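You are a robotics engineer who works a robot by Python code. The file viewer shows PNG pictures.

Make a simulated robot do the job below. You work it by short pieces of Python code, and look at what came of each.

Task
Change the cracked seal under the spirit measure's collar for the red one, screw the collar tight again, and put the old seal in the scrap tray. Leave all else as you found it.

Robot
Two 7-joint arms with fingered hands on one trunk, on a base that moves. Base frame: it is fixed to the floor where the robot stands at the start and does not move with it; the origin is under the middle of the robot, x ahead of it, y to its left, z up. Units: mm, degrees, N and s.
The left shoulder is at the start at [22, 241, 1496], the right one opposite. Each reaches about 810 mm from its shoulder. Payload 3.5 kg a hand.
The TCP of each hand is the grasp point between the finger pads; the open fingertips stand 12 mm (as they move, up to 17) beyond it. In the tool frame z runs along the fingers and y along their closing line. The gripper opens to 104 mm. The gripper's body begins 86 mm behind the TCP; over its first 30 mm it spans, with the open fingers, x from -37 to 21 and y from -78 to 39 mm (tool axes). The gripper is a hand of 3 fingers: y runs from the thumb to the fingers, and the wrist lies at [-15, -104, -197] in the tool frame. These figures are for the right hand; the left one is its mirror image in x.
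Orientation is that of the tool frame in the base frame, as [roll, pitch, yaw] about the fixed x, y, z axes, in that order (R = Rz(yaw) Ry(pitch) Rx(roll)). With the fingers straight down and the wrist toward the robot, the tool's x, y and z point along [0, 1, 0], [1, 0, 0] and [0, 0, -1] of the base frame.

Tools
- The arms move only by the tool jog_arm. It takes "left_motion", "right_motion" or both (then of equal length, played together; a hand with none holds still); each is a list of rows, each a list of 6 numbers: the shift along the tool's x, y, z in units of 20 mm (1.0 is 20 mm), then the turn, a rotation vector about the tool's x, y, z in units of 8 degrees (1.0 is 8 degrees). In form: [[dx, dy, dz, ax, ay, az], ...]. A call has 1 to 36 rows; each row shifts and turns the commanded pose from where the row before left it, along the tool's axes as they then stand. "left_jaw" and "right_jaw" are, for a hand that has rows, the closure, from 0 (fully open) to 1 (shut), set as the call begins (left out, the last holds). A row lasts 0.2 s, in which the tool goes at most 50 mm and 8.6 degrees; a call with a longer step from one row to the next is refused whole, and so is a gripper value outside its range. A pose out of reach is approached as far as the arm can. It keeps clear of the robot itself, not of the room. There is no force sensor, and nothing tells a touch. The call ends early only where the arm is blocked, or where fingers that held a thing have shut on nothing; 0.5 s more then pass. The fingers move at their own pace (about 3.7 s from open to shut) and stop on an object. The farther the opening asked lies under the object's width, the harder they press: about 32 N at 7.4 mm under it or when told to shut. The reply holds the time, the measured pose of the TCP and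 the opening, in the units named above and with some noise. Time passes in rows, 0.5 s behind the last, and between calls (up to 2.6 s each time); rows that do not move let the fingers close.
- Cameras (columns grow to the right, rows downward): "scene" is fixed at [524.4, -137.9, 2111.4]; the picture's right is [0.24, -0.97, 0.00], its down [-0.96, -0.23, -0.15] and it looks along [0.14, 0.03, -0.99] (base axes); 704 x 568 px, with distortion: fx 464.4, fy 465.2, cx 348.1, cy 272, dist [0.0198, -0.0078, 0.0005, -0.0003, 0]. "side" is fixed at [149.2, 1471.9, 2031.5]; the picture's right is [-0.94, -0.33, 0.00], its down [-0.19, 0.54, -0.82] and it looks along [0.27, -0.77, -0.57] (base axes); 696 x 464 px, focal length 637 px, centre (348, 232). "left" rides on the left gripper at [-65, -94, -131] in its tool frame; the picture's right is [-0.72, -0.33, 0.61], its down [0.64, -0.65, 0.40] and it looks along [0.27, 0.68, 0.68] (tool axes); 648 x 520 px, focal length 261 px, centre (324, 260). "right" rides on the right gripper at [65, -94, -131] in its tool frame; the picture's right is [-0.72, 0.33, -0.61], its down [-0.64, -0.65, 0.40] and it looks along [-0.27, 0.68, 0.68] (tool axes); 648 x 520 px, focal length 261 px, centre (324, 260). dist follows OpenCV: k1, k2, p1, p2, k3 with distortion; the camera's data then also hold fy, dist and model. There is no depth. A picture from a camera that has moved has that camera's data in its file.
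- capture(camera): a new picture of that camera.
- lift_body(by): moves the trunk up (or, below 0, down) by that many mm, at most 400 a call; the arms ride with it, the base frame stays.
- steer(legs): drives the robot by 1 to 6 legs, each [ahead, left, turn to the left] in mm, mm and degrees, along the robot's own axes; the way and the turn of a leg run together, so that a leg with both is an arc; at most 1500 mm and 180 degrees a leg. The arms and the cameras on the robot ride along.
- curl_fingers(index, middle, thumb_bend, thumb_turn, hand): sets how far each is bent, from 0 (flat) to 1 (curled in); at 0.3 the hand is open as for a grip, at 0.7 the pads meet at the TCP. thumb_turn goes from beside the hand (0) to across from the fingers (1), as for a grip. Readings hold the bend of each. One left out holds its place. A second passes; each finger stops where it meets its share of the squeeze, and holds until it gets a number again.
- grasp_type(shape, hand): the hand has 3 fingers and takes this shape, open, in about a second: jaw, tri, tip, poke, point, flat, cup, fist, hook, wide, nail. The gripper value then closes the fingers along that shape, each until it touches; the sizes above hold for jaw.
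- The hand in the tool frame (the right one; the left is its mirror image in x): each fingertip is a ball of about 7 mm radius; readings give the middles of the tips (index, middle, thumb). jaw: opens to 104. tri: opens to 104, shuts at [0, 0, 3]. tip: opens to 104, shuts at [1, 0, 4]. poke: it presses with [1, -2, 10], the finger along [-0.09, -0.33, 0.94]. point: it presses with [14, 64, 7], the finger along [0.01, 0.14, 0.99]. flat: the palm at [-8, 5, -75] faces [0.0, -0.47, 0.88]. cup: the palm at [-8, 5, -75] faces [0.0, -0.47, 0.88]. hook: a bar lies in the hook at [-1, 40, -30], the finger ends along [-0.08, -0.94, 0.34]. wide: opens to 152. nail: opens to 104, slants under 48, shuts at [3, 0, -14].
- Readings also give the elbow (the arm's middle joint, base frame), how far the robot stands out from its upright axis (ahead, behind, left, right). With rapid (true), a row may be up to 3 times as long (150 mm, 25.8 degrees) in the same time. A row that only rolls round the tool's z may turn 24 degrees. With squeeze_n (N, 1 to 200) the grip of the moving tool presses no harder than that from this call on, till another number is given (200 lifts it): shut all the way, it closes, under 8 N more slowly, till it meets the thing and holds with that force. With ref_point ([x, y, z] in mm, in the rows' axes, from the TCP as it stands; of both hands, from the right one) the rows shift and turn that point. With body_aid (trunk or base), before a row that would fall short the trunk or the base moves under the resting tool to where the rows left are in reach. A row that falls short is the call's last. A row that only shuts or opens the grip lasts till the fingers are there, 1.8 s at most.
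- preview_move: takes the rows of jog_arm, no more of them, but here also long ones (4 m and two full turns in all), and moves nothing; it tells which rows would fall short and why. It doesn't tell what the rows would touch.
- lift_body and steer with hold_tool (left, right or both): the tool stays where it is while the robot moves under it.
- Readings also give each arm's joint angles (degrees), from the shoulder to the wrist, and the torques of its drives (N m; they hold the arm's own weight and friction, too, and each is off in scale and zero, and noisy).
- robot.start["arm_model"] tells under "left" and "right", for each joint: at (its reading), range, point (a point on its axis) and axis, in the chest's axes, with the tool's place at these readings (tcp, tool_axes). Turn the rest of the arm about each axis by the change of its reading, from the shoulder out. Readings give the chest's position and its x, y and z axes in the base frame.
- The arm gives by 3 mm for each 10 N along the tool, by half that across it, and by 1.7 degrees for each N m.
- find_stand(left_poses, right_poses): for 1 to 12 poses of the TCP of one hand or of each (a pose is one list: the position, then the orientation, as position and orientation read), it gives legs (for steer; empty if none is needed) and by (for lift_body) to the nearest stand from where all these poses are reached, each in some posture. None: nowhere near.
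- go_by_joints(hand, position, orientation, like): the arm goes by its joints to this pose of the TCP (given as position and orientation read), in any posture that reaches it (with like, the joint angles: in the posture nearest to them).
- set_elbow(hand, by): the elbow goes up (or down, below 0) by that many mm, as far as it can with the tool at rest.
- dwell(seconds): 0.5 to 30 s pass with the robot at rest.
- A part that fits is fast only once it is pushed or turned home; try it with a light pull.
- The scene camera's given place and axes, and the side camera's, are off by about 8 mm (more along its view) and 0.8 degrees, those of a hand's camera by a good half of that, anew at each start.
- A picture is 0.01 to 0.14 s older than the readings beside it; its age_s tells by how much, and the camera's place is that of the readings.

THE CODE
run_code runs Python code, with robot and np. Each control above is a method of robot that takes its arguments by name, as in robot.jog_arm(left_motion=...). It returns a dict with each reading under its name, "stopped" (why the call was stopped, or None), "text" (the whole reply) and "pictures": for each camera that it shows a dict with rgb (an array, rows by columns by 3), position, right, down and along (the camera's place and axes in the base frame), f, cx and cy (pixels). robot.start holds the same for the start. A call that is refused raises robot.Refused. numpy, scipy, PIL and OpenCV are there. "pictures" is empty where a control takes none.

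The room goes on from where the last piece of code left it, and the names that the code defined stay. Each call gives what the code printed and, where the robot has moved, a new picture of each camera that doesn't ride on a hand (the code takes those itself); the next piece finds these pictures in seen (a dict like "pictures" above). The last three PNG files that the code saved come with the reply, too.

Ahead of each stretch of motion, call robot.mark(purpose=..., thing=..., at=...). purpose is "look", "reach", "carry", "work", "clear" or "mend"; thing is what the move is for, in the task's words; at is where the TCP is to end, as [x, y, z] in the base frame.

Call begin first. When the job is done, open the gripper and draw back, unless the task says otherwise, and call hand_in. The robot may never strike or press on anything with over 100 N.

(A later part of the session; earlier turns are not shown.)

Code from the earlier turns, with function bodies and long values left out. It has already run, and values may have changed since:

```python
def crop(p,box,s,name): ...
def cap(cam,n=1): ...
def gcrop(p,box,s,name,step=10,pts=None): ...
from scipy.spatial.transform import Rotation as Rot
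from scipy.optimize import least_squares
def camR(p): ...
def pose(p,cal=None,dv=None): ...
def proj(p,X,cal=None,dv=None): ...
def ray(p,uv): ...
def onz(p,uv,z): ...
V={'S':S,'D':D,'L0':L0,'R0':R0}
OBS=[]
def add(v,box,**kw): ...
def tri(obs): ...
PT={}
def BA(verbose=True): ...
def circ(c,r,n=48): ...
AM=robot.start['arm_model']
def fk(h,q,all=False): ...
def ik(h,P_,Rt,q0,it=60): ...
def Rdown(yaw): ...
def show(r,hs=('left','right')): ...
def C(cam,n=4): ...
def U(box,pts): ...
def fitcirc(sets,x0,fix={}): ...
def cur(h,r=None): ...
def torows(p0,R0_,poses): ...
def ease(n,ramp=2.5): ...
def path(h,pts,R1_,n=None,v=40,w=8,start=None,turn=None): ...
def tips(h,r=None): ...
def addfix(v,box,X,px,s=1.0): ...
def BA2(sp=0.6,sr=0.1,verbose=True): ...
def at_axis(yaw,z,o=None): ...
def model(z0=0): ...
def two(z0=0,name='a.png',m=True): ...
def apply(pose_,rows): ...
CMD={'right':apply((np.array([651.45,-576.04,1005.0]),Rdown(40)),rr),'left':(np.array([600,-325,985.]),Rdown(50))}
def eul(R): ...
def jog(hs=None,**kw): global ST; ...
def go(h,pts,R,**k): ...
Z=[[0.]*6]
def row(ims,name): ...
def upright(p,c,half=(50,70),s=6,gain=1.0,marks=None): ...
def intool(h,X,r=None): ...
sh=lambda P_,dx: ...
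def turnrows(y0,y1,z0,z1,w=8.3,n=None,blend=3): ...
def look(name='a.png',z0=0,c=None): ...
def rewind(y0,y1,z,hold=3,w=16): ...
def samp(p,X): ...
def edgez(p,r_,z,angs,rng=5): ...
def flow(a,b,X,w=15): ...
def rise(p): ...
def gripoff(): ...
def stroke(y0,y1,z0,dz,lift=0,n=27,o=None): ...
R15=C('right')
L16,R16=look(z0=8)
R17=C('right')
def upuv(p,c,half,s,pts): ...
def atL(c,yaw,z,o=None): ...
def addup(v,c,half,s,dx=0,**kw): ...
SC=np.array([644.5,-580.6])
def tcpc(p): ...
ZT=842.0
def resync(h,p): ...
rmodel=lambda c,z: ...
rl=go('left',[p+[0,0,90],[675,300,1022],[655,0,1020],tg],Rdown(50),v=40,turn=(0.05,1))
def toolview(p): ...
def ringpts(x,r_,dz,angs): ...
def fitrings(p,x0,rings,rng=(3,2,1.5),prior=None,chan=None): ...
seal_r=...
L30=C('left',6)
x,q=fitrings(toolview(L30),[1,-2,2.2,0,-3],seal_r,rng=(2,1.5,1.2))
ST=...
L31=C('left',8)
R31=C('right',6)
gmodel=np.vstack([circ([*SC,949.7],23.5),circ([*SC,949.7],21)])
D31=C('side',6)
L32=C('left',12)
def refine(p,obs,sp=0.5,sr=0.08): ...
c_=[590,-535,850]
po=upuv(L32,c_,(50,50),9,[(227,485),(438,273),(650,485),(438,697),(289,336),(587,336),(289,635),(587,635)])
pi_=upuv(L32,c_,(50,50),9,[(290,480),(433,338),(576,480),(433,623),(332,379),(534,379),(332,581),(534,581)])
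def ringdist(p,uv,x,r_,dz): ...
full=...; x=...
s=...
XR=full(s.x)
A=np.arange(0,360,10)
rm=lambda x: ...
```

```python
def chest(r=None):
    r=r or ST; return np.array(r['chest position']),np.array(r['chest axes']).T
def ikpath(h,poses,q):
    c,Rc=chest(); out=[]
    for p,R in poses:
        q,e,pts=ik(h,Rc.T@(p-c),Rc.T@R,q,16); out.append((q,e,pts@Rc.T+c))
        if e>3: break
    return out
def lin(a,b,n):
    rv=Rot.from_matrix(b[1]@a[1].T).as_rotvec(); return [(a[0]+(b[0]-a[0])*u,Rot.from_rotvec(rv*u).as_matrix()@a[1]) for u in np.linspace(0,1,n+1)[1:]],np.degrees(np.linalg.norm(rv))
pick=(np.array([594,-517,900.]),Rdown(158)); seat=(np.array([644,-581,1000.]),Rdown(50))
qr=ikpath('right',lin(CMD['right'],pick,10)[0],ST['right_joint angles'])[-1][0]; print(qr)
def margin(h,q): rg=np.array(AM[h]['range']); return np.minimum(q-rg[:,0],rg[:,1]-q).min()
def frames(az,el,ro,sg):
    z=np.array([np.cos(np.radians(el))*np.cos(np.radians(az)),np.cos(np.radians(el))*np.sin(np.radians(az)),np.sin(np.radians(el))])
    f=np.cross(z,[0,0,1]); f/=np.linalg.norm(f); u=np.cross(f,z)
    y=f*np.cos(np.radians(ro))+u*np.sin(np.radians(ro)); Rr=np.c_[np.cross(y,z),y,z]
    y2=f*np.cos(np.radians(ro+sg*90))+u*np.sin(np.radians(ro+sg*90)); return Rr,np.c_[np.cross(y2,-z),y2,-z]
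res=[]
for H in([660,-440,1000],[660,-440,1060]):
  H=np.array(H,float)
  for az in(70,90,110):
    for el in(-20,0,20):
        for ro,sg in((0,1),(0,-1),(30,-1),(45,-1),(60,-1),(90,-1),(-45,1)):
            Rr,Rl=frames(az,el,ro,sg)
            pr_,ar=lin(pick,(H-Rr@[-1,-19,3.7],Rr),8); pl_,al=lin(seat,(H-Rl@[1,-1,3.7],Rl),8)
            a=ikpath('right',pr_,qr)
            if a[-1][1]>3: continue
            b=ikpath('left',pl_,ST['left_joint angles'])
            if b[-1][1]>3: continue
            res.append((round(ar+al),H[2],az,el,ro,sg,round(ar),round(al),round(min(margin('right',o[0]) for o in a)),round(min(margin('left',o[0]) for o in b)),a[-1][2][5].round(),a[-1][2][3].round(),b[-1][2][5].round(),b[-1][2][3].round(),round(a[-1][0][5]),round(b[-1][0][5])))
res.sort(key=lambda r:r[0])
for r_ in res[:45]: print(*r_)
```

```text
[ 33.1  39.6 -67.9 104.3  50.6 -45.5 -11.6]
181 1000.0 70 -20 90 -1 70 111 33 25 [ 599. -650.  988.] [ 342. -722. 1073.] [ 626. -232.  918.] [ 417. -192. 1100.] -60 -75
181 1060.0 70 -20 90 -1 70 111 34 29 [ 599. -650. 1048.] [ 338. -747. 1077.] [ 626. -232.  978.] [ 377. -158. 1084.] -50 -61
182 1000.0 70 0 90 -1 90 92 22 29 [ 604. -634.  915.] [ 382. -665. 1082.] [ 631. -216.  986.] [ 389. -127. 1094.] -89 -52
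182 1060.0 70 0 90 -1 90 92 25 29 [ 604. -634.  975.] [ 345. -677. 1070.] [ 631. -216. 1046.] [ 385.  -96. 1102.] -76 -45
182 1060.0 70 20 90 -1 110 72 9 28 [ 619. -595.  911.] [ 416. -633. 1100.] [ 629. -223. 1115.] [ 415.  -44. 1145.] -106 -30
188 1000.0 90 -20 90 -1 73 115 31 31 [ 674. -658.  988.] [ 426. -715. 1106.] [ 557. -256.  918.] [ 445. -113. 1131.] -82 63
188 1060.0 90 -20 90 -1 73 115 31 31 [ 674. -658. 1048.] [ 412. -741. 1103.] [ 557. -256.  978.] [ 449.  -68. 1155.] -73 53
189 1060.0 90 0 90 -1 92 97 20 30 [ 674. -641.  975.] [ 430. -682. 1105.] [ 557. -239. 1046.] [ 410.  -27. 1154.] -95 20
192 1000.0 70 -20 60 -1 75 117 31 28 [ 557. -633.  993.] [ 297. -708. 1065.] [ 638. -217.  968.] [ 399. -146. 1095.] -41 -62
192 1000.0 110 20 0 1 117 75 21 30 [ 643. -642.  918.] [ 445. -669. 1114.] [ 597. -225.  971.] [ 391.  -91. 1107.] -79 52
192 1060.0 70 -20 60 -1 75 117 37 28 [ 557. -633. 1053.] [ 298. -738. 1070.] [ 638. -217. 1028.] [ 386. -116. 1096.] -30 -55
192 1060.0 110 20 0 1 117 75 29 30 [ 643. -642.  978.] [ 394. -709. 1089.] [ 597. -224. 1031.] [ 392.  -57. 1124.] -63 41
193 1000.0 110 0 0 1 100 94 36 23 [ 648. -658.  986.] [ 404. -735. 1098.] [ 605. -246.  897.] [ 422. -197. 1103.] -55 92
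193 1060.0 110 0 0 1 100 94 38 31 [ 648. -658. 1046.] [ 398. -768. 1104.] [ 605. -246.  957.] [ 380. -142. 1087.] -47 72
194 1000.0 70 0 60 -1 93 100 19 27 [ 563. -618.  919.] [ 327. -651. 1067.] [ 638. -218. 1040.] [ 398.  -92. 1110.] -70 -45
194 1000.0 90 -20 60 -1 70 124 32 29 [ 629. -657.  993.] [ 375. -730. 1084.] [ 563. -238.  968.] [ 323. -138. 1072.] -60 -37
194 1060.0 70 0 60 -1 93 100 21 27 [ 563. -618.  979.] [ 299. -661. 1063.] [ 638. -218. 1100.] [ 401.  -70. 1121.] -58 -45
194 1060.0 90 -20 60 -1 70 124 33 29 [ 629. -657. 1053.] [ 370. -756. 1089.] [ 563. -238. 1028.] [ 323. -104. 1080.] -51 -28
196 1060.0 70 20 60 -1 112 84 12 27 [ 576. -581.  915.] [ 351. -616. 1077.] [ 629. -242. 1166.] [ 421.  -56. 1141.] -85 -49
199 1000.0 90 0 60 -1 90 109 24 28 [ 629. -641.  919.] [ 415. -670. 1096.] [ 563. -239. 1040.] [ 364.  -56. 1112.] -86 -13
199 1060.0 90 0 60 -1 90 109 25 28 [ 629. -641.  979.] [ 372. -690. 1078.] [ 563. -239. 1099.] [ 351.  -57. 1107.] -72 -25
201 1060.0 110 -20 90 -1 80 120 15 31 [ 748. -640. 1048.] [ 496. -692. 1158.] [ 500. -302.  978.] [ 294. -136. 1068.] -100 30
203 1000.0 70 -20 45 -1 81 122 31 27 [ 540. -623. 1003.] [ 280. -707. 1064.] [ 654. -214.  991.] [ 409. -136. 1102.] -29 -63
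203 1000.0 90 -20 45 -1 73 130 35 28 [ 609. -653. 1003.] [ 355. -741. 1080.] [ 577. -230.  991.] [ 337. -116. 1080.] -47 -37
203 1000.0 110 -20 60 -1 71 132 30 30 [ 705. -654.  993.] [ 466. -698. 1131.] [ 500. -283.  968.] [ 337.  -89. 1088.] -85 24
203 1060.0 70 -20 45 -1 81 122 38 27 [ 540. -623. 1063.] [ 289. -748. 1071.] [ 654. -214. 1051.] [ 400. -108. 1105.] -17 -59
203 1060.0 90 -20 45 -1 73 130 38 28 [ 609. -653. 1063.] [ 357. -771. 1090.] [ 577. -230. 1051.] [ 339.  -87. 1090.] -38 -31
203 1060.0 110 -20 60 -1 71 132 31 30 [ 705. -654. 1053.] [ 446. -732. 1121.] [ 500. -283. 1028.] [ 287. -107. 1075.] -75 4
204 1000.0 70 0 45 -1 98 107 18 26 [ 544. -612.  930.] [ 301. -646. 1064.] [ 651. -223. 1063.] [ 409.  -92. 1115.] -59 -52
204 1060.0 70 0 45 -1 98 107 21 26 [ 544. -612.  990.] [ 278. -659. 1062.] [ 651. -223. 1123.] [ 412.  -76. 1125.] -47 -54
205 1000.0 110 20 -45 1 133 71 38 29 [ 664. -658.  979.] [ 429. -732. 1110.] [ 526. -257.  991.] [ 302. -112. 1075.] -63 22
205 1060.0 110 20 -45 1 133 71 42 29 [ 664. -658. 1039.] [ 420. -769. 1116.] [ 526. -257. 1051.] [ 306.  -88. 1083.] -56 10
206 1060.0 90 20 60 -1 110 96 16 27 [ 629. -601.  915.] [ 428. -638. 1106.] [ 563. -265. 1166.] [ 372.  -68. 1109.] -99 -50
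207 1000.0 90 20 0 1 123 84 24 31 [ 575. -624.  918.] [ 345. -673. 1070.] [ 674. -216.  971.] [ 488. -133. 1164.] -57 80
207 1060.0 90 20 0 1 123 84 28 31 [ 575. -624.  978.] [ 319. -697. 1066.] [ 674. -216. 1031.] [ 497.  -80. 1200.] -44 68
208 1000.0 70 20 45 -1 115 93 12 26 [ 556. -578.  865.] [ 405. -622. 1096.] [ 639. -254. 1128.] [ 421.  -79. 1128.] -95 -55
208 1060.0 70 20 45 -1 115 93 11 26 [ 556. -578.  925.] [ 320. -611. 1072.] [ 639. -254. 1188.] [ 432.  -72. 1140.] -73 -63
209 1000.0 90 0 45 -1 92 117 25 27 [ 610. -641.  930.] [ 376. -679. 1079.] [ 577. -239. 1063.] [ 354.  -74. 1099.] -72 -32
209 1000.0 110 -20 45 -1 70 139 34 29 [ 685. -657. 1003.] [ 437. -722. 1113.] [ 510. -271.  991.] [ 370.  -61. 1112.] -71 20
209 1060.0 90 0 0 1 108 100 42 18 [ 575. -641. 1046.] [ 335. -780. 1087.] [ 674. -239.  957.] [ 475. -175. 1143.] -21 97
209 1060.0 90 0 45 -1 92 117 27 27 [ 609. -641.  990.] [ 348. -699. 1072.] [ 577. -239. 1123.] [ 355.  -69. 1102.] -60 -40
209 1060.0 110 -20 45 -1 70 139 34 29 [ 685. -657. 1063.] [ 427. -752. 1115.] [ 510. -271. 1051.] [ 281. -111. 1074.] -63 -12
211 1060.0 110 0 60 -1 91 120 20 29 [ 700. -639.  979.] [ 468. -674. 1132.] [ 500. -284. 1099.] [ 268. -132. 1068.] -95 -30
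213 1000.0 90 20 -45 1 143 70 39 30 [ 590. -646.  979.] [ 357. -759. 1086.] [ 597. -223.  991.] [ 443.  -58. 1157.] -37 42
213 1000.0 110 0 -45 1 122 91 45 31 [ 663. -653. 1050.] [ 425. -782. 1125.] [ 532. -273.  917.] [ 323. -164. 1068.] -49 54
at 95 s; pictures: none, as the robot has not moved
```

```python
R32=C('right',8)
pR,RR=CMD['right']
def cmodel(x,pR,RR): return pR+np.vstack([ringpts(x,27.8,0,A),ringpts(x,27.8,-17.5,A),ringpts(x,14.7,-45.5,A)])@RR.T
col_r=[(27.8,0,range(-60,30,5)),(27.8,-17.5,range(-60,110,5)),(14.7,-45.5,range(-50,110,8))]
xc,q=fitrings(toolview(R32),[-1,-3.7,12.5,0,0],col_r,prior=[3,3,3,2,2]); print(xc,q)
for n,p in(('R15',R15),('R16',R16),('R17',R17)): print(n,fitrings(toolview(p),[-1,-3.7,12.5,0,0],col_r,prior=[3,3,3,2,2]))
cc=pR+RR@xc[:3]
row([upright(L32,cc+[0,0,20],(55,55),7,1.3,cmodel(xc,pR,RR)),upright(R32,cc+[0,0,20],(55,55),7,1.5,cmodel(xc,pR,RR))],'a.png')
print(onz(L32,(594.5,171.5),ZT),onz(L32,(400,187.5),ZT))
```

```text
[-0.1 -4.9 12.1 -0.5  0.5] 0.1
R15 (array([-0.8, -4.4, 11.5, -0.2, -0.5]), 0.18)
R16 (array([-0.1, -4.7, 12.4,  0.6, -0.6]), 0.18)
R17 (array([-0.4, -4.5, 12.4,  0.6, -0.4]), 0.1)
[ 517.7 -791.8  842. ] [ 723.4 -799.8  842. ]
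at 95 s; pictures: a.png
```

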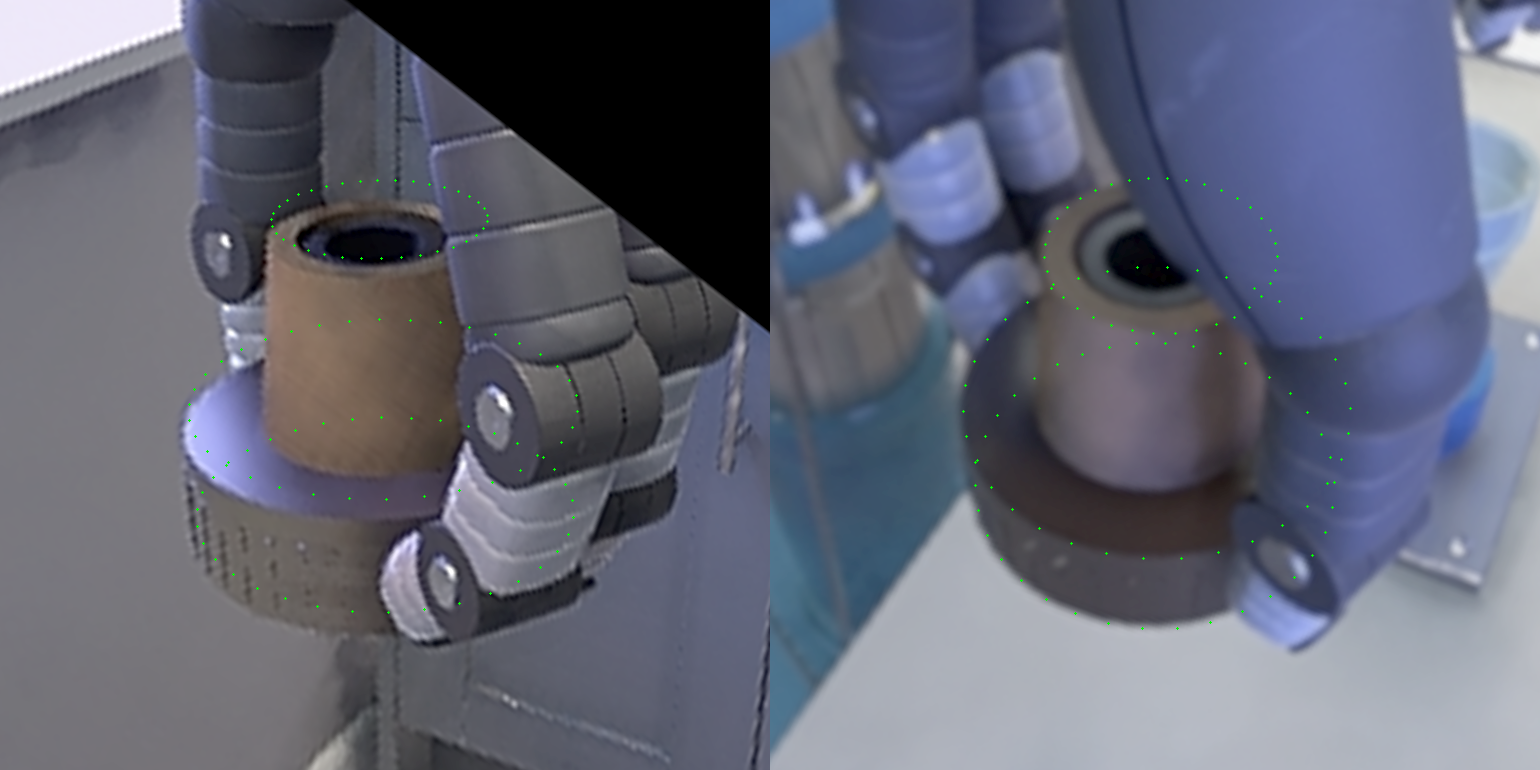

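```python
CP=np.array([630.,-715.]); tg=np.array([*CP,856.0])
rr=go('right',[tg+[0,0,70],tg+[0,0,7]],Rdown(205),v=30,turn=(0,0.9))
rr+=[[0,0,4/20,0,0,0],[0,0,3/20,0,0,0]]
pv=robot.preview_move(right_motion=rr); print(len(rr),pv['text'])
if pv['text'].startswith('every row'):
    robot.mark(purpose='mend',thing="spirit measure's collar",at=tg.tolist())
    jog(right_motion=rr)
    L33=C('left',6);R33=C('right',6); print(tcpc(R33)[0],tcpc(L33)[0],ST['left_position'])
    print(fitrings(toolview(R33),[-1,-3.7,12.5,0,0],col_r,prior=[3,3,3,2,2]))
    pR,RR=cur('right'); cc=pR+RR@[-0.9,-3.8,13.7]
    row([upright(L33,cc+[0,0,20],(55,55),7,1.3,circ([*cc[:2],ZT],28.2)),upright(R33,cc+[0,0,20],(55,55),7,1.3,circ([*cc[:2],ZT],28.2))],'a.png')
```

```text
10 every row is in reach
right fingertips at the last pose, as now bent (base frame): [[614.0, -694.0, 852.0], [629.0, -687.0, 853.0], [645.0, -750.0, 853.0]]
t 98.1 stopped None base [236.8, -436.2, 0.4] chest [252.2, -434.2, 1365.6]
right [632.0, -715.4, 857.0] [-179.8, -0.2, -155.0] gap 46.3 tips [[6.2, 26.9, 3.8], [-10.9, 26.5, 4.4], [-0.1, -37.0, 3.1]]
   q [39.9, 39.2, -57.7, 58.8, 96.1, -77.1, -111.7] tq [10.91, 4.36, 3.69, 2.04, 0.43, -0.22, 0.09] elb [441.8, -846.4, 1175.9]
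   cmd [ 630. -715.  856.] [-180.    0. -155.] err [ 2.  -0.4  1. ] [-0.3  0.1  0. ]
[ 630.6 -716.1  856. ] [ 645.8 -579.9 1001.4] [645.2, -580.4, 1003.5]
(array([-0.2, -4.8, 12.5, -0.5,  1.1]), 0.11)
at 98 s; pictures: scene, side, a.png
```

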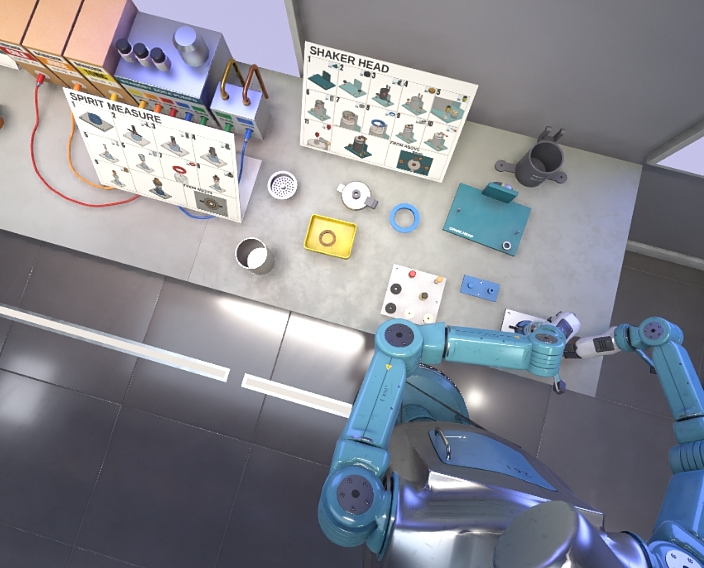

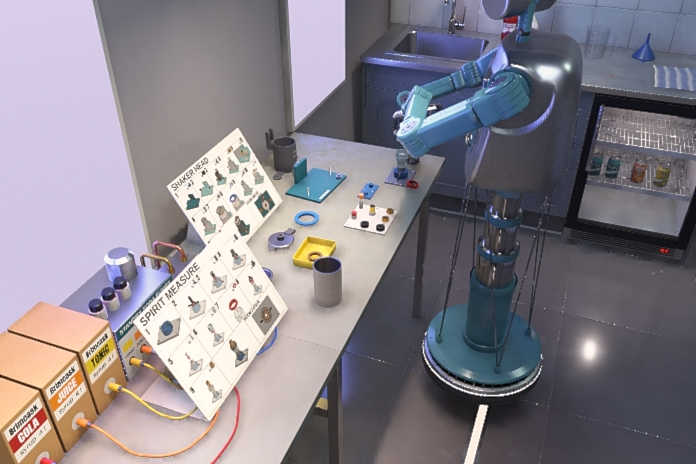

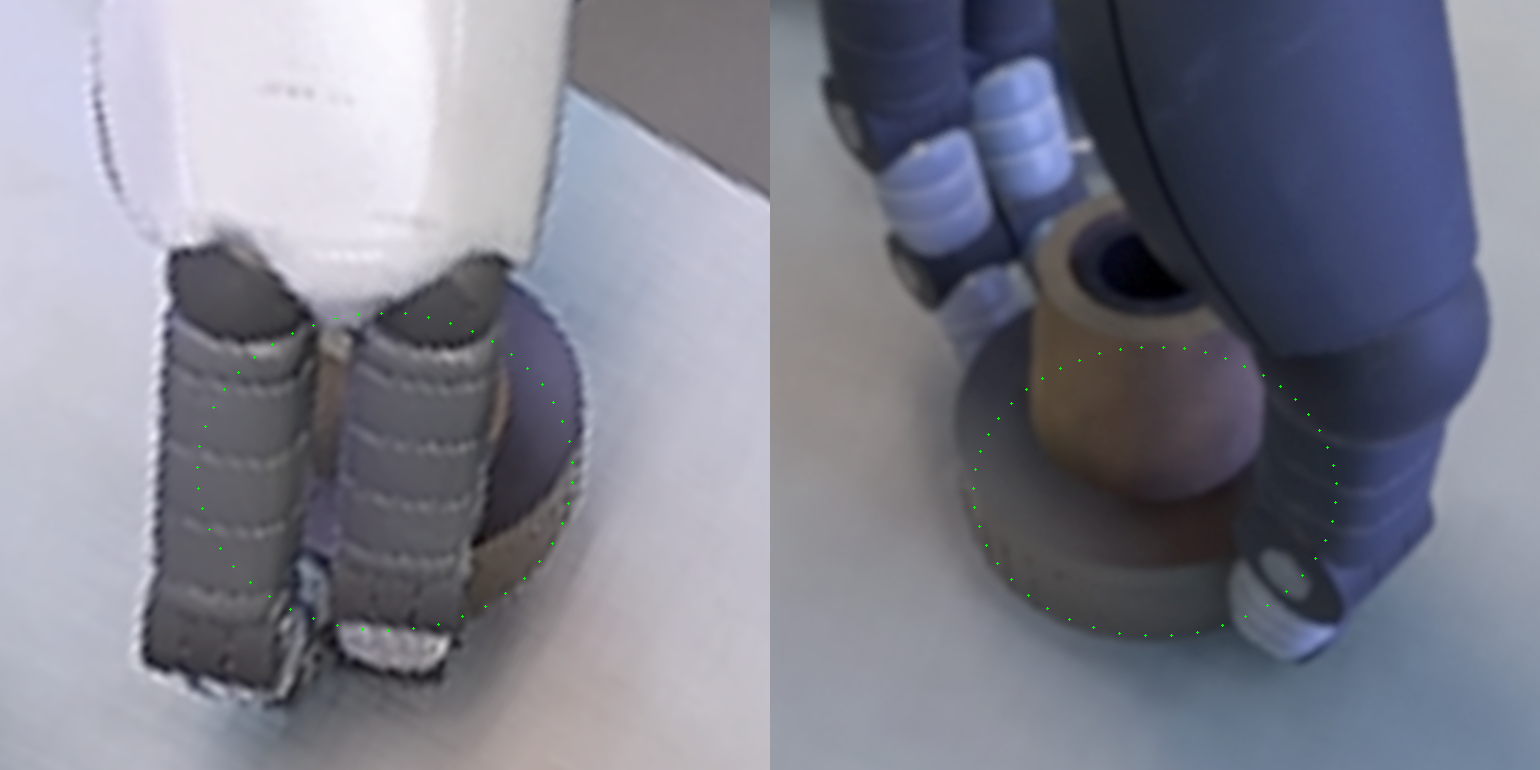

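```python
COLDOWN=CMD['right']; CC=cc.copy()
H=np.array([670,-420,1075.]); RrH,RlH=frames(70,-10,90,-1)
XR=np.array([586.9,-534.6,845.1,0,-7.6]); ringoff=np.array([-0.5,-19.0,0])
Rp=Rdown(158); ppick=np.array([*XR[:2],853.0])-Rp@ringoff
p,R=CMD['right']
ra=Z*4+torows(p,R,[(p+[0,0,z],R) for z in (6,20,42,66)])
st=apply(CMD['right'],ra)
rb,pb=path('right',[st[0]+[-5,10,60],[590,-600,995],[582,-515,970],ppick+[0,0,30]],Rp,start=st,v=32,turn=(0,0.7))
pre=H-RlH@[1,-1,3.7+70]
rl,pl_=path('left',[[660,-440,1050],pre],RlH,start=CMD['left'],n=len(ra)+len(rb)-3,turn=(0.05,1)); rl+=Z*3
print(np.array([q for q,_ in pb])); print(np.array([np.r_[q,q+R_@[15,-104,-197]] for q,R_ in pl_])); print(np.linalg.norm(np.array(rl)[:,3:],axis=1).max()*8)
pv=robot.preview_move(right_motion=ra+rb,left_motion=rl); print(len(rl),pv['text'])
```

```text
[[ 629.1 -713.   931.8]
 [ 626.  -705.4  952.8]
 [ 618.9 -686.   976. ]
 [ 609.6 -658.6  987.5]
 [ 600.2 -628.9  990.5]
 [ 592.5 -598.5  990. ]
 [ 587.2 -568.   985.3]
 [ 585.  -539.9  972.5]
 [ 586.3 -524.   945.9]
 [ 589.5 -517.9  915.3]
 [ 592.3 -516.7  893. ]
 [ 593.6 -516.8  883. ]]
[[ 646.  -575.3 1004.1  575.3 -497.4 1201. ]
 [ 647.2 -564.4 1007.7  579.5 -480.9 1203.4]
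 [ 649.  -549.2 1012.7  591.5 -446.3 1202.3]
 [ 651.  -534.  1017.6  602.9 -412.4 1198.5]
 [ 653.2 -518.8 1022.4  613.5 -379.3 1192.1]
 [ 655.6 -503.6 1027.   623.3 -347.5 1183.3]
 [ 658.3 -488.4 1031.5  632.2 -317.  1172.2]
 [ 661.1 -473.2 1035.9  640.  -288.2 1159. ]
 [ 664.3 -458.  1040.1  646.7 -261.2 1144.1]
 [ 667.7 -442.8 1044.1  652.3 -236.4 1127.7]
 [ 671.4 -427.6 1047.9  656.8 -213.7 1110.1]
 [ 675.4 -412.5 1051.5  660.1 -193.4 1091.6]
 [ 679.8 -397.4 1054.8  662.4 -175.5 1072.6]
 [ 684.6 -382.3 1057.9  663.7 -160.1 1053.2]
 [ 689.9 -367.4 1060.7  664.  -147.2 1033.9]
 [ 693.9 -356.7 1062.5  663.8 -139.5 1020.2]
 [ 695.8 -352.  1063.2  663.6 -136.5 1014.2]]
7.095526032158947
20 every row is in reach
left fingertips at the last pose, as now bent (base frame): [[698.0, -355.0, 1070.0], [696.0, -356.0, 1053.0], [689.0, -351.0, 1064.0]]
right fingertips at the last pose, as now bent (base frame): [[599.0, -490.0, 879.0], [614.0, -497.0, 879.0], [580.0, -552.0, 880.0]]
at 98 s; pictures: scene, side
```

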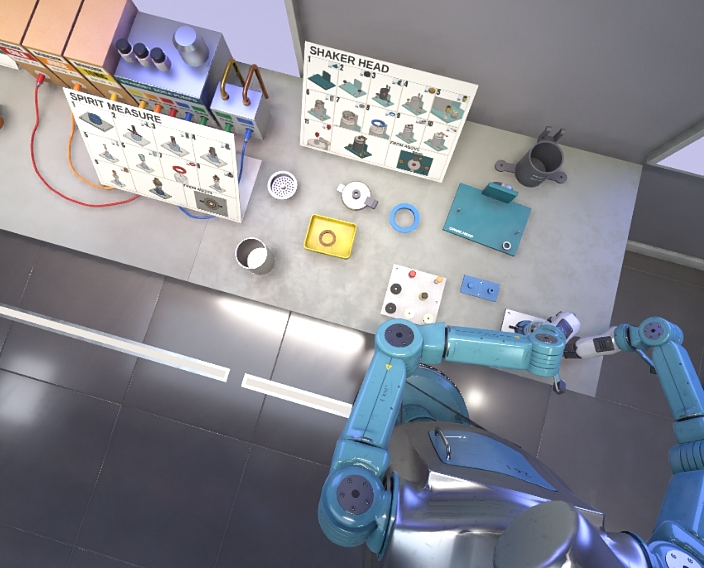

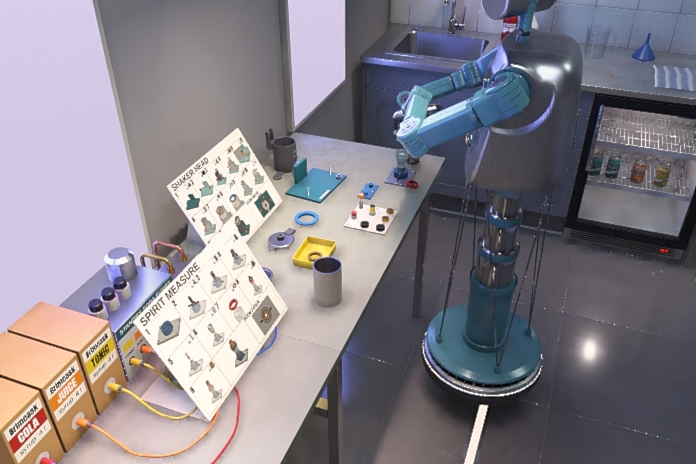

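```python
robot.mark(purpose='mend',thing="red seal",at=ppick.tolist())
jog(right_motion=ra,left_motion=rl[:len(ra)],right_jaw=0.3,left_jaw=0.38)
if ST['stopped'] is None:
    R34=C('right',6); S34=ST
    jog(right_motion=rb,left_motion=rl[len(ra):],right_jaw=0.8)
R35=C('right',10); L35=C('left',6); S35=ST; print(tcpc(R35)[0]); print(tips('right'))
row([upright(R35,XR[:3]+[0,8,5],(50,50),9,1.2,np.vstack([rm(XR),PT['MD'],PT['MSD'],tips('right')])),upright(R34,CC+[0,0,20],(50,55),7,1.3,circ([*CC[:2],ZT],28.2))],'a.png'); crop(L35,(0,0,648,520),2,'b.png')
```

```text
t 100.2 stopped None base [236.8, -436.2, 0.4] chest [253.1, -435.6, 1365.1]
left [661.7, -471.4, 1037.7] [173.9, 43.6, 54.7] gap 64.1 tips [[-6.7, 39.3, 4.4], [10.7, 38.4, 4.3], [-0.2, -41.6, 3.1]]
   q [44.4, 29.0, -64.1, 95.8, 72.3, -37.2, 27.3] tq [10.97, 0.12, 3.85, 3.05, 0.2, 0.84, 0.03] elb [465.5, -70.1, 1168.7]
right [629.5, -717.4, 922.7] [179.9, -0.2, -155.1] gap 72.8 tips [[5.3, 43.2, 3.7], [-10.8, 44.3, 4.3], [-0.2, -44.6, 2.3]]
   q [42.5, 47.8, -57.8, 74.4, 99.4, -79.8, -101.7] tq [10.6, 4.73, 4.38, 1.73, 0.53, -0.2, 0.01] elb [433.8, -881.8, 1206.0]
   cmd [ 661.1 -473.2 1035.9] [173.6  43.5  54.2] err [0.6 1.8 1.8] [0.1 0.2 0.3]
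   cmd [ 630. -715.  922.] [-180.    0. -155.] err [-0.5 -2.4  0.7] [ 0.   0.2 -0.1]
t 103.1 stopped None base [236.8, -436.2, 0.4] chest [253.5, -435.1, 1366.3]
left [694.9, -351.1, 1062.3] [0.8, 80.0, -109.2] gap 64.1 tips [[-6.7, 39.3, 4.4], [10.7, 38.4, 4.3], [-0.2, -41.6, 3.1]]
   q [25.6, 22.9, -31.9, 60.6, 140.6, -63.2, -17.0] tq [9.79, 2.2, 2.18, 3.42, 0.93, -0.52, -0.08] elb [404.0, -88.2, 1115.0]
right [595.1, -518.5, 884.1] [-180.0, 0.1, 158.0] gap 19.6 tips [[5.8, 17.5, 4.3], [-11.3, 17.5, 3.9], [-0.4, -17.9, 2.9]]
   q [29.3, 37.8, -64.8, 101.4, 50.3, -45.0, -15.7] tq [7.47, 2.63, 4.15, 3.88, 0.12, 0.62, 0.07] elb [405.5, -835.7, 1142.5]
   cmd [ 695.8 -352.  1063.2] [  -0.   80. -110.] err [-0.9  0.9 -0.9] [-0.  -0.1  0. ]
   cmd [ 593.6 -516.8  883. ] [180.   0. 158.] err [ 1.5 -1.7  1.1] [-0.  -0.1  0. ]
[ 594.4 -519.1  882.7]
[[ 596.3 -500.1  879.8]
 [ 612.1 -506.5  880.2]
 [ 588.8 -535.2  881.2]]
at 103 s; pictures: scene, side, a.png, b.png
```

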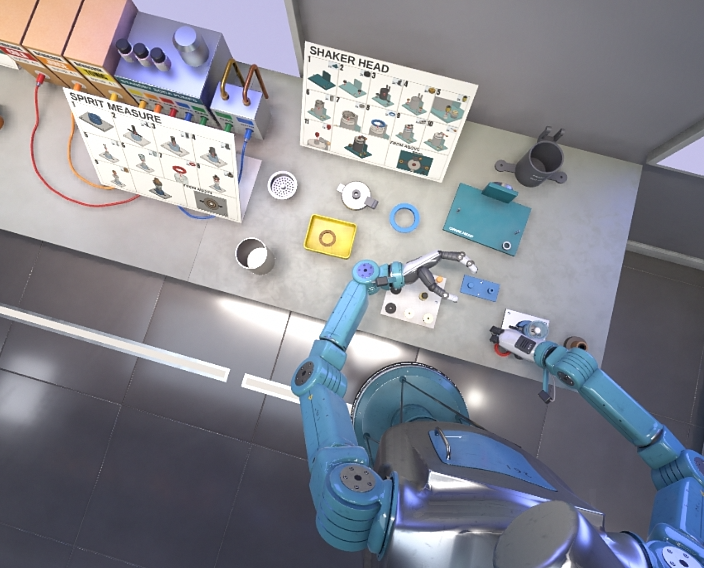

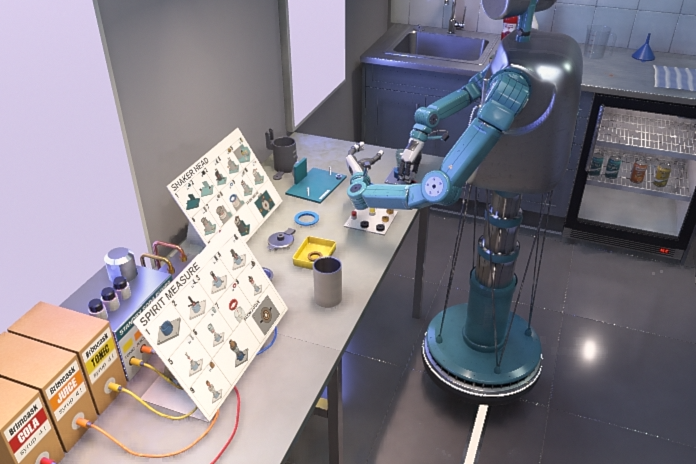

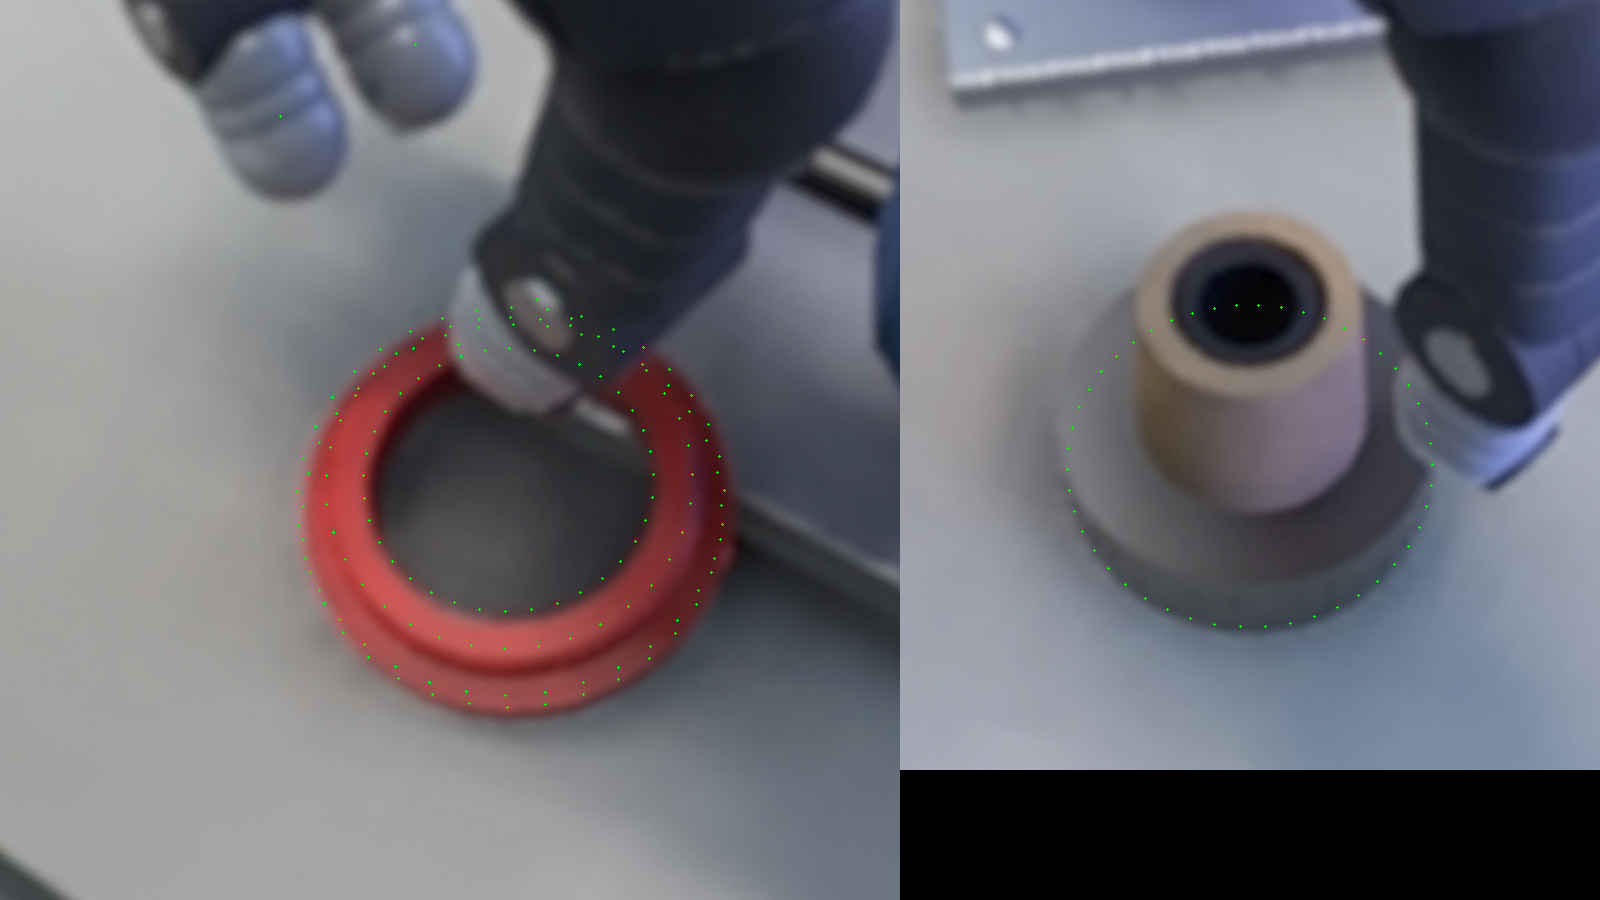

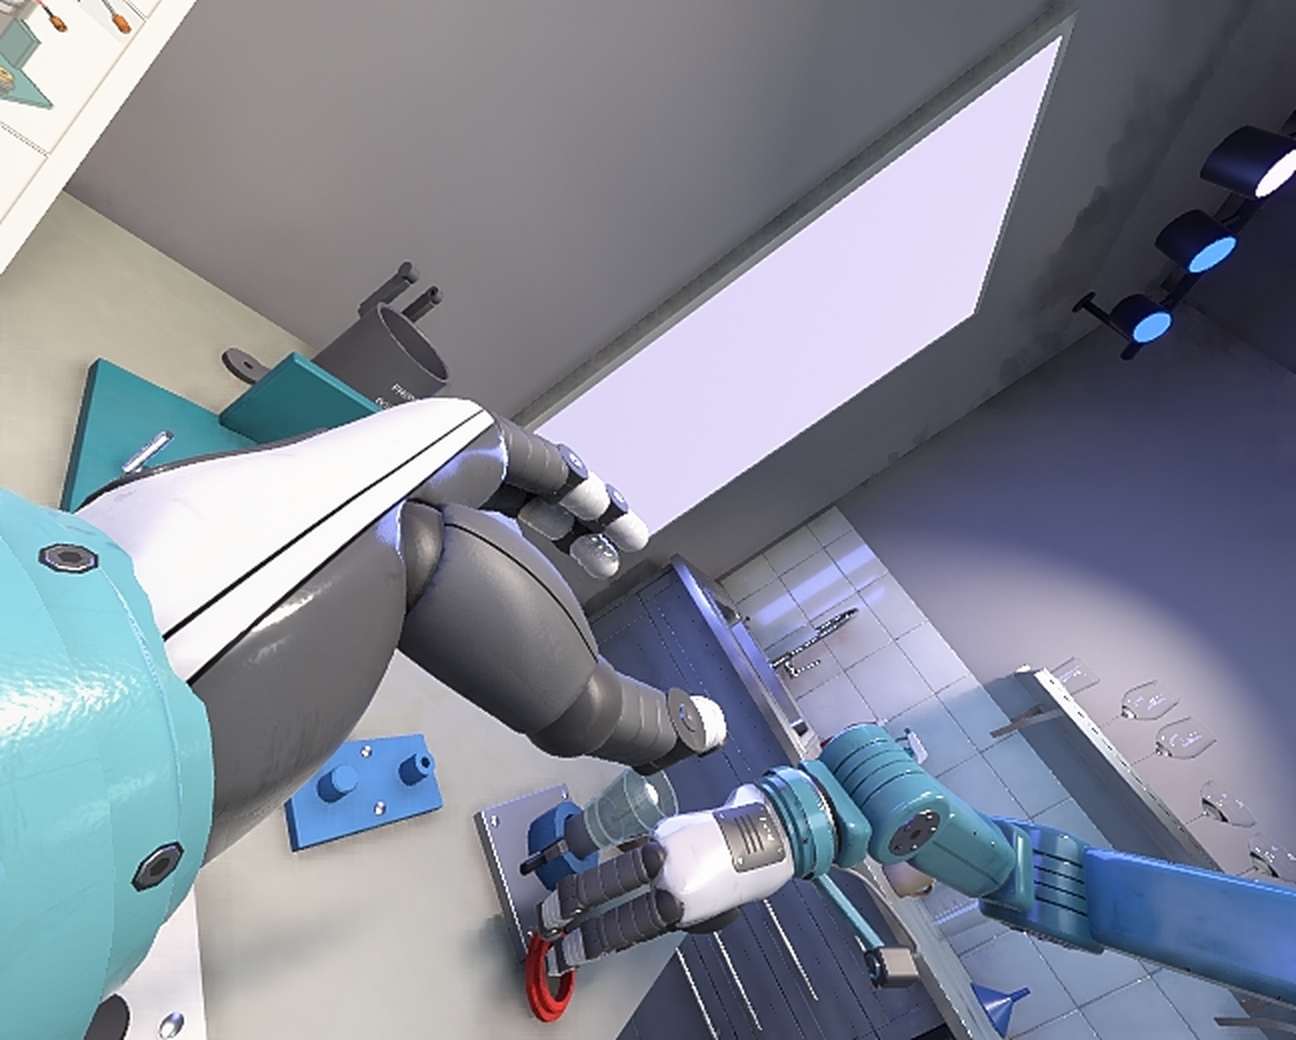

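```python
tg=np.array([594.5,-514.2,852.6]); e=np.array([0.9,-1.7,0.4])
jog(right_motion=go('right',[tg-e+[0,0,16],tg-e],Rp,n=5))
R36=C('right',10); L36=C('left',6); print(tcpc(R36)[0]); print(tips('right'))
row([upright(R36,XR[:3]+[0,8,5],(50,50),8,1.2,np.vstack([rm(XR),PT['MD'],tips('right')])),upright(L36,XR[:3]+[20,8,50],(80,80),5,1.2)],'a.png')
```

```text
t 104.4 stopped None base [236.8, -436.2, 0.4] chest [253.3, -435.1, 1366.3]
right [594.6, -512.4, 852.0] [179.9, 0.0, 158.1] gap 19.6 tips [[5.8, 17.5, 4.3], [-11.3, 17.5, 3.9], [-0.4, -17.9, 2.9]]
   q [28.0, 34.9, -66.1, 95.0, 50.2, -41.0, -18.8] tq [7.1, 2.31, 3.5, 3.76, 0.04, 0.52, 0.07] elb [400.8, -824.4, 1135.3]
   cmd [ 593.6 -512.5  852.2] [180.   0. 158.] err [ 1.   0.1 -0.2] [ 0.1 -0.   0.1]
[ 592.3 -512.   851.9]
[[ 595.7 -494.   847.7]
 [ 611.6 -500.4  848.1]
 [ 588.3 -529.2  849.1]]
at 104 s; pictures: scene, side, a.png
```

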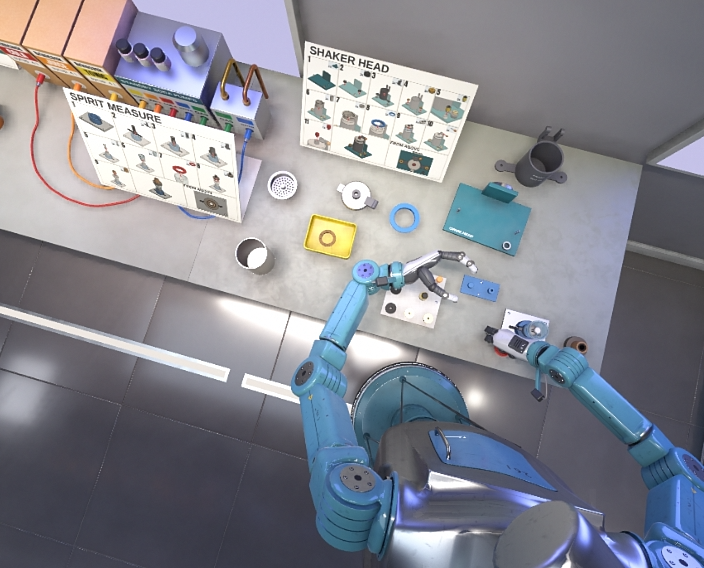

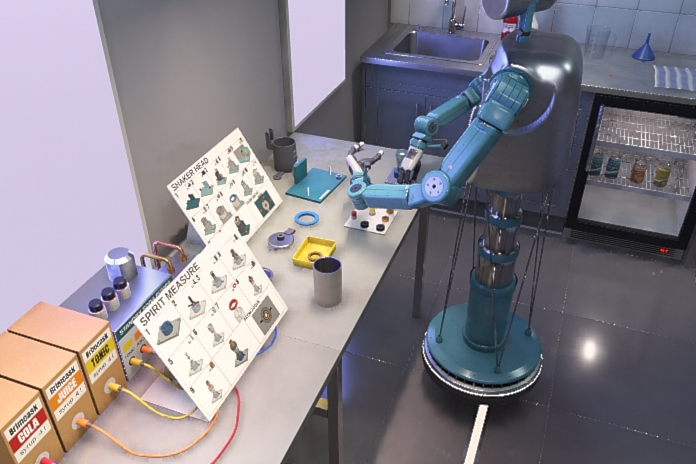

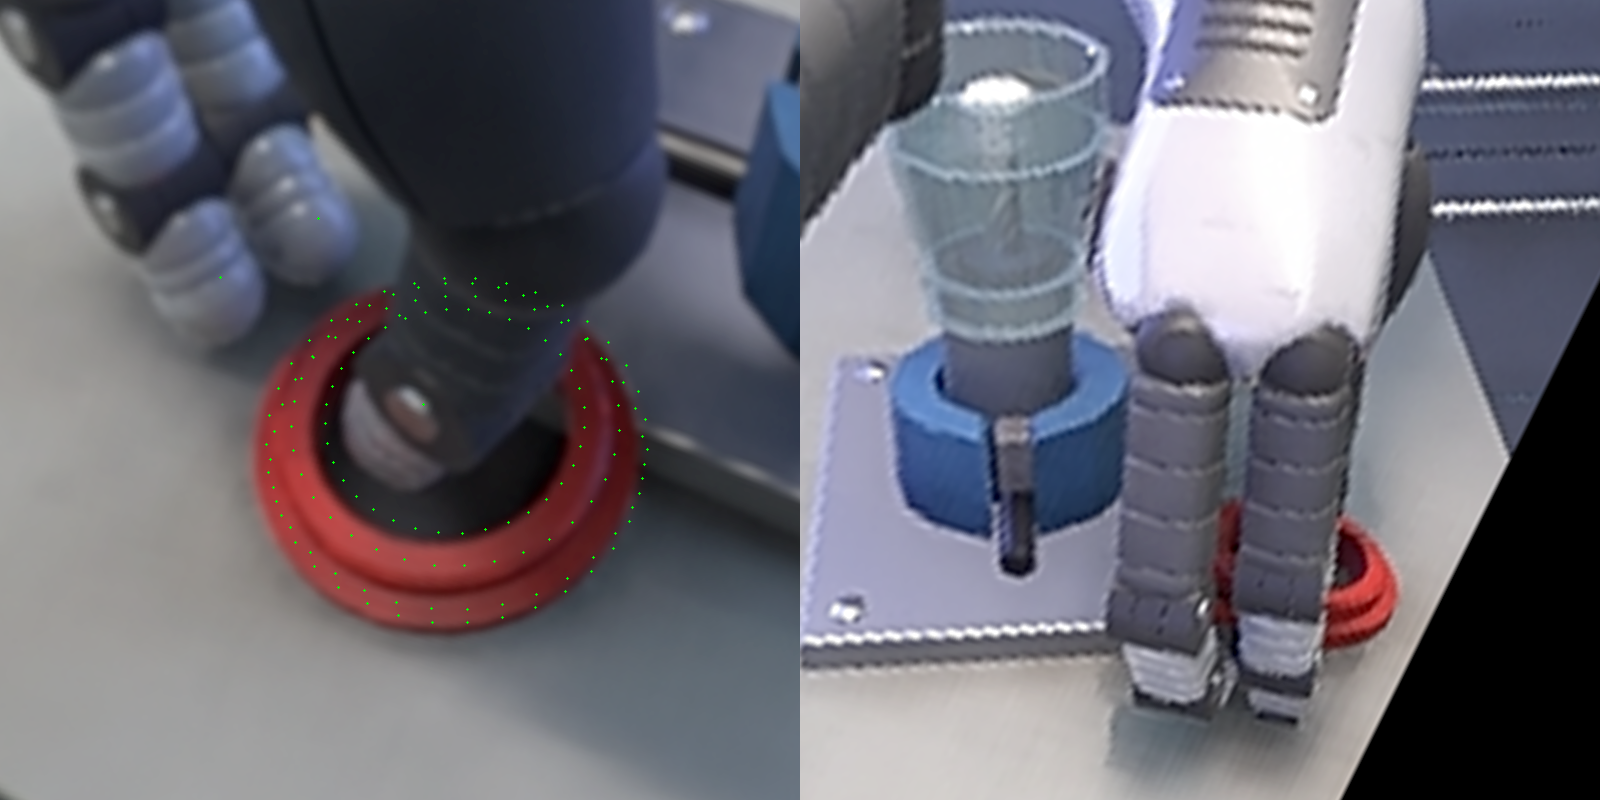

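```python
p,R=CMD['right']
jog(right_motion=torows(p,R,[(p+[0,-1.0,0],R)])+Z*4,right_jaw=1.0,squeeze_n=8)
R37=C('right',10); L37=C('left',6); S37=ST; print(tcpc(R37)[0]); print(tips('right'))
row([upright(R37,XR[:3]+[0,8,5],(50,50),8,1.2,np.vstack([PT['MD'],tips('right')])),upright(L37,XR[:3]+[10,8,10],(50,50),8,1.2)],'a.png')
```

```text
t 106.4 stopped None base [236.8, -436.2, 0.4] chest [253.4, -435.2, 1366.3]
right [593.1, -514.1, 852.7] [179.9, 0.1, 158.0] gap 1.9 tips [[5.6, 7.7, 4.3], [-11.3, 7.5, 3.9], [0.0, -9.9, 3.2]]
   q [28.0, 35.0, -66.1, 95.1, 50.3, -41.0, -18.8] tq [7.85, 1.97, 3.66, 3.67, 0.09, 0.54, 0.05] elb [401.7, -823.6, 1136.5]
   cmd [ 593.6 -513.5  852.2] [180.   0. 158.] err [-0.5 -0.6  0.5] [ 0.1 -0.1  0. ]
[ 594.1 -513.3  850.2]
[[ 590.8 -504.9  848.4]
 [ 606.4 -511.4  848.8]
 [ 589.4 -523.3  849.5]]
at 106 s; pictures: scene, side, a.png
```

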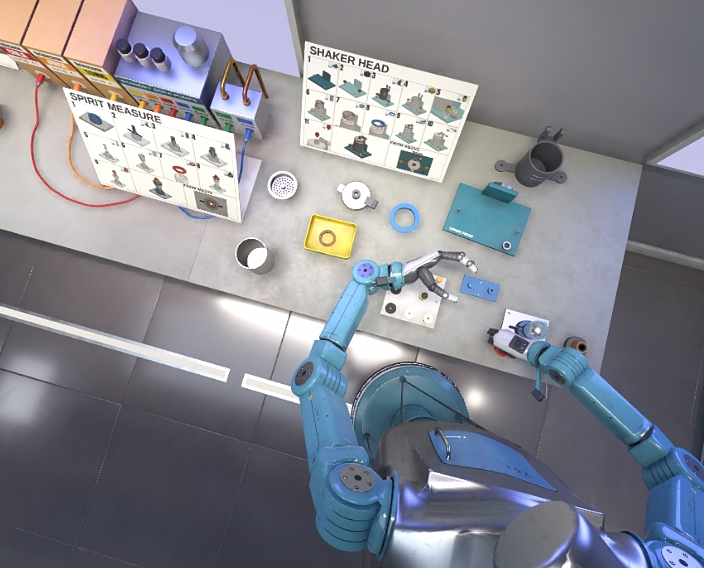

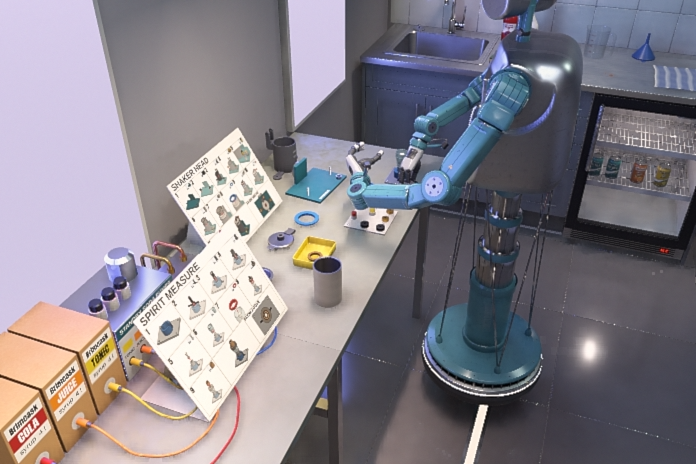

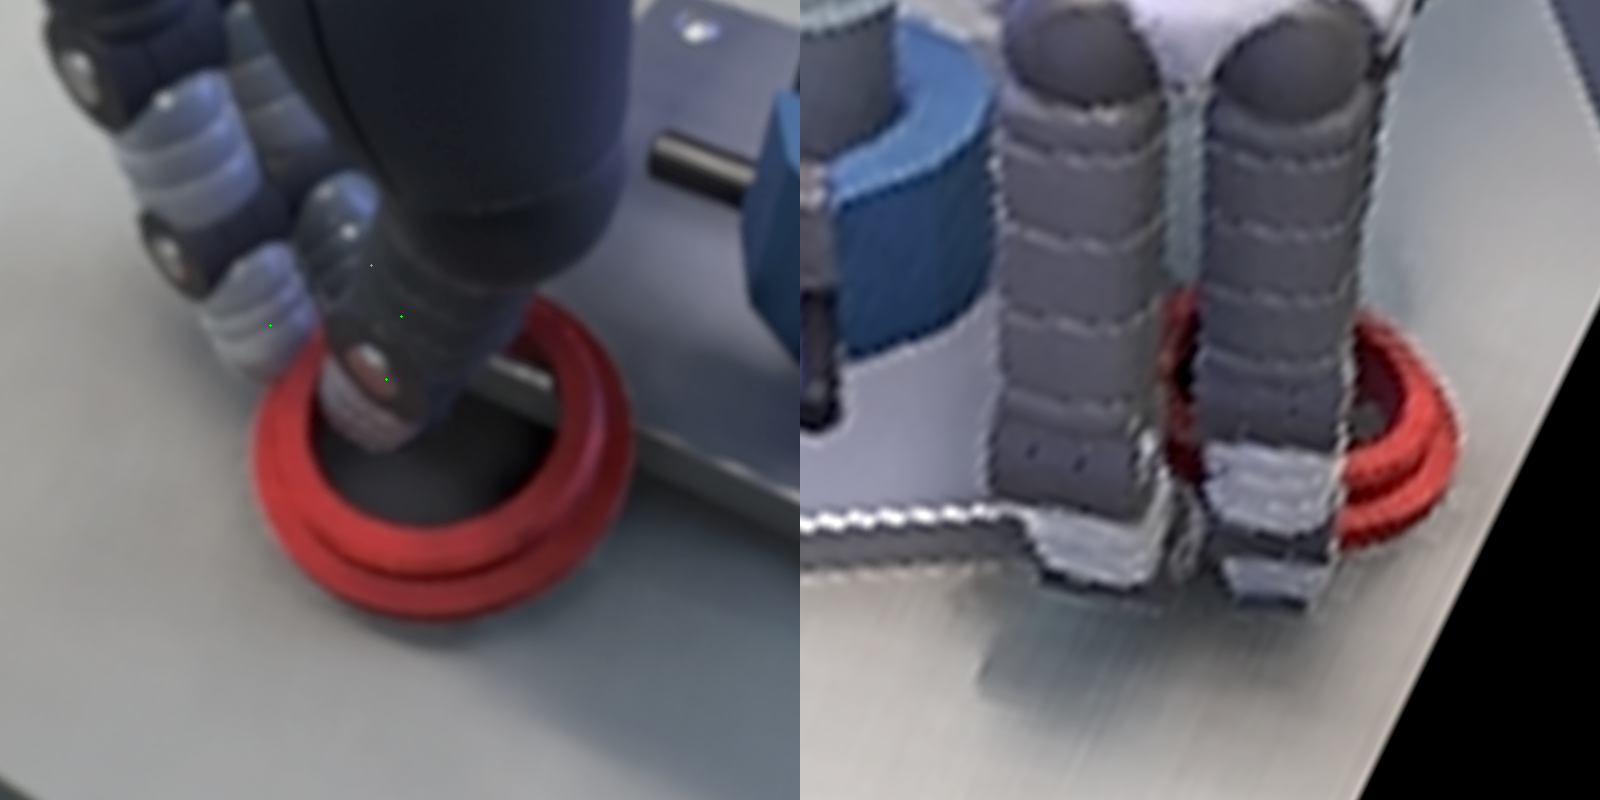

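```python
p,R=CMD['right']
jog(right_motion=torows(p,R,[(p+[0,0.15*z,z],R) for z in (3,9,17,25)]))
R38=C('right',10); L38=C('left',6); S38=ST
row([gcrop(q,(265,290,355,380),6,None) for q in (R37,R38)]+[upright(L38,XR[:3]+[10,12,30],(45,45),6,1.2)],'a.png')
```

```text
t 107.7 stopped None base [236.8, -436.2, 0.4] chest [253.4, -435.2, 1366.3]
right [595.3, -511.1, 876.7] [179.9, 0.1, 158.0] gap 1.8 tips [[5.6, 7.7, 4.3], [-11.3, 7.5, 3.9], [0.0, -9.9, 3.2]]
   q [29.1, 36.2, -65.0, 99.8, 49.4, -44.7, -15.7] tq [8.39, 2.27, 3.85, 3.6, 0.17, 0.57, 0.02] elb [405.7, -830.9, 1137.0]
   cmd [ 593.6 -509.8  877.2] [180.   0. 158.] err [ 1.7 -1.4 -0.5] [ 0.1 -0.1  0. ]
at 108 s; pictures: scene, side, a.png
```

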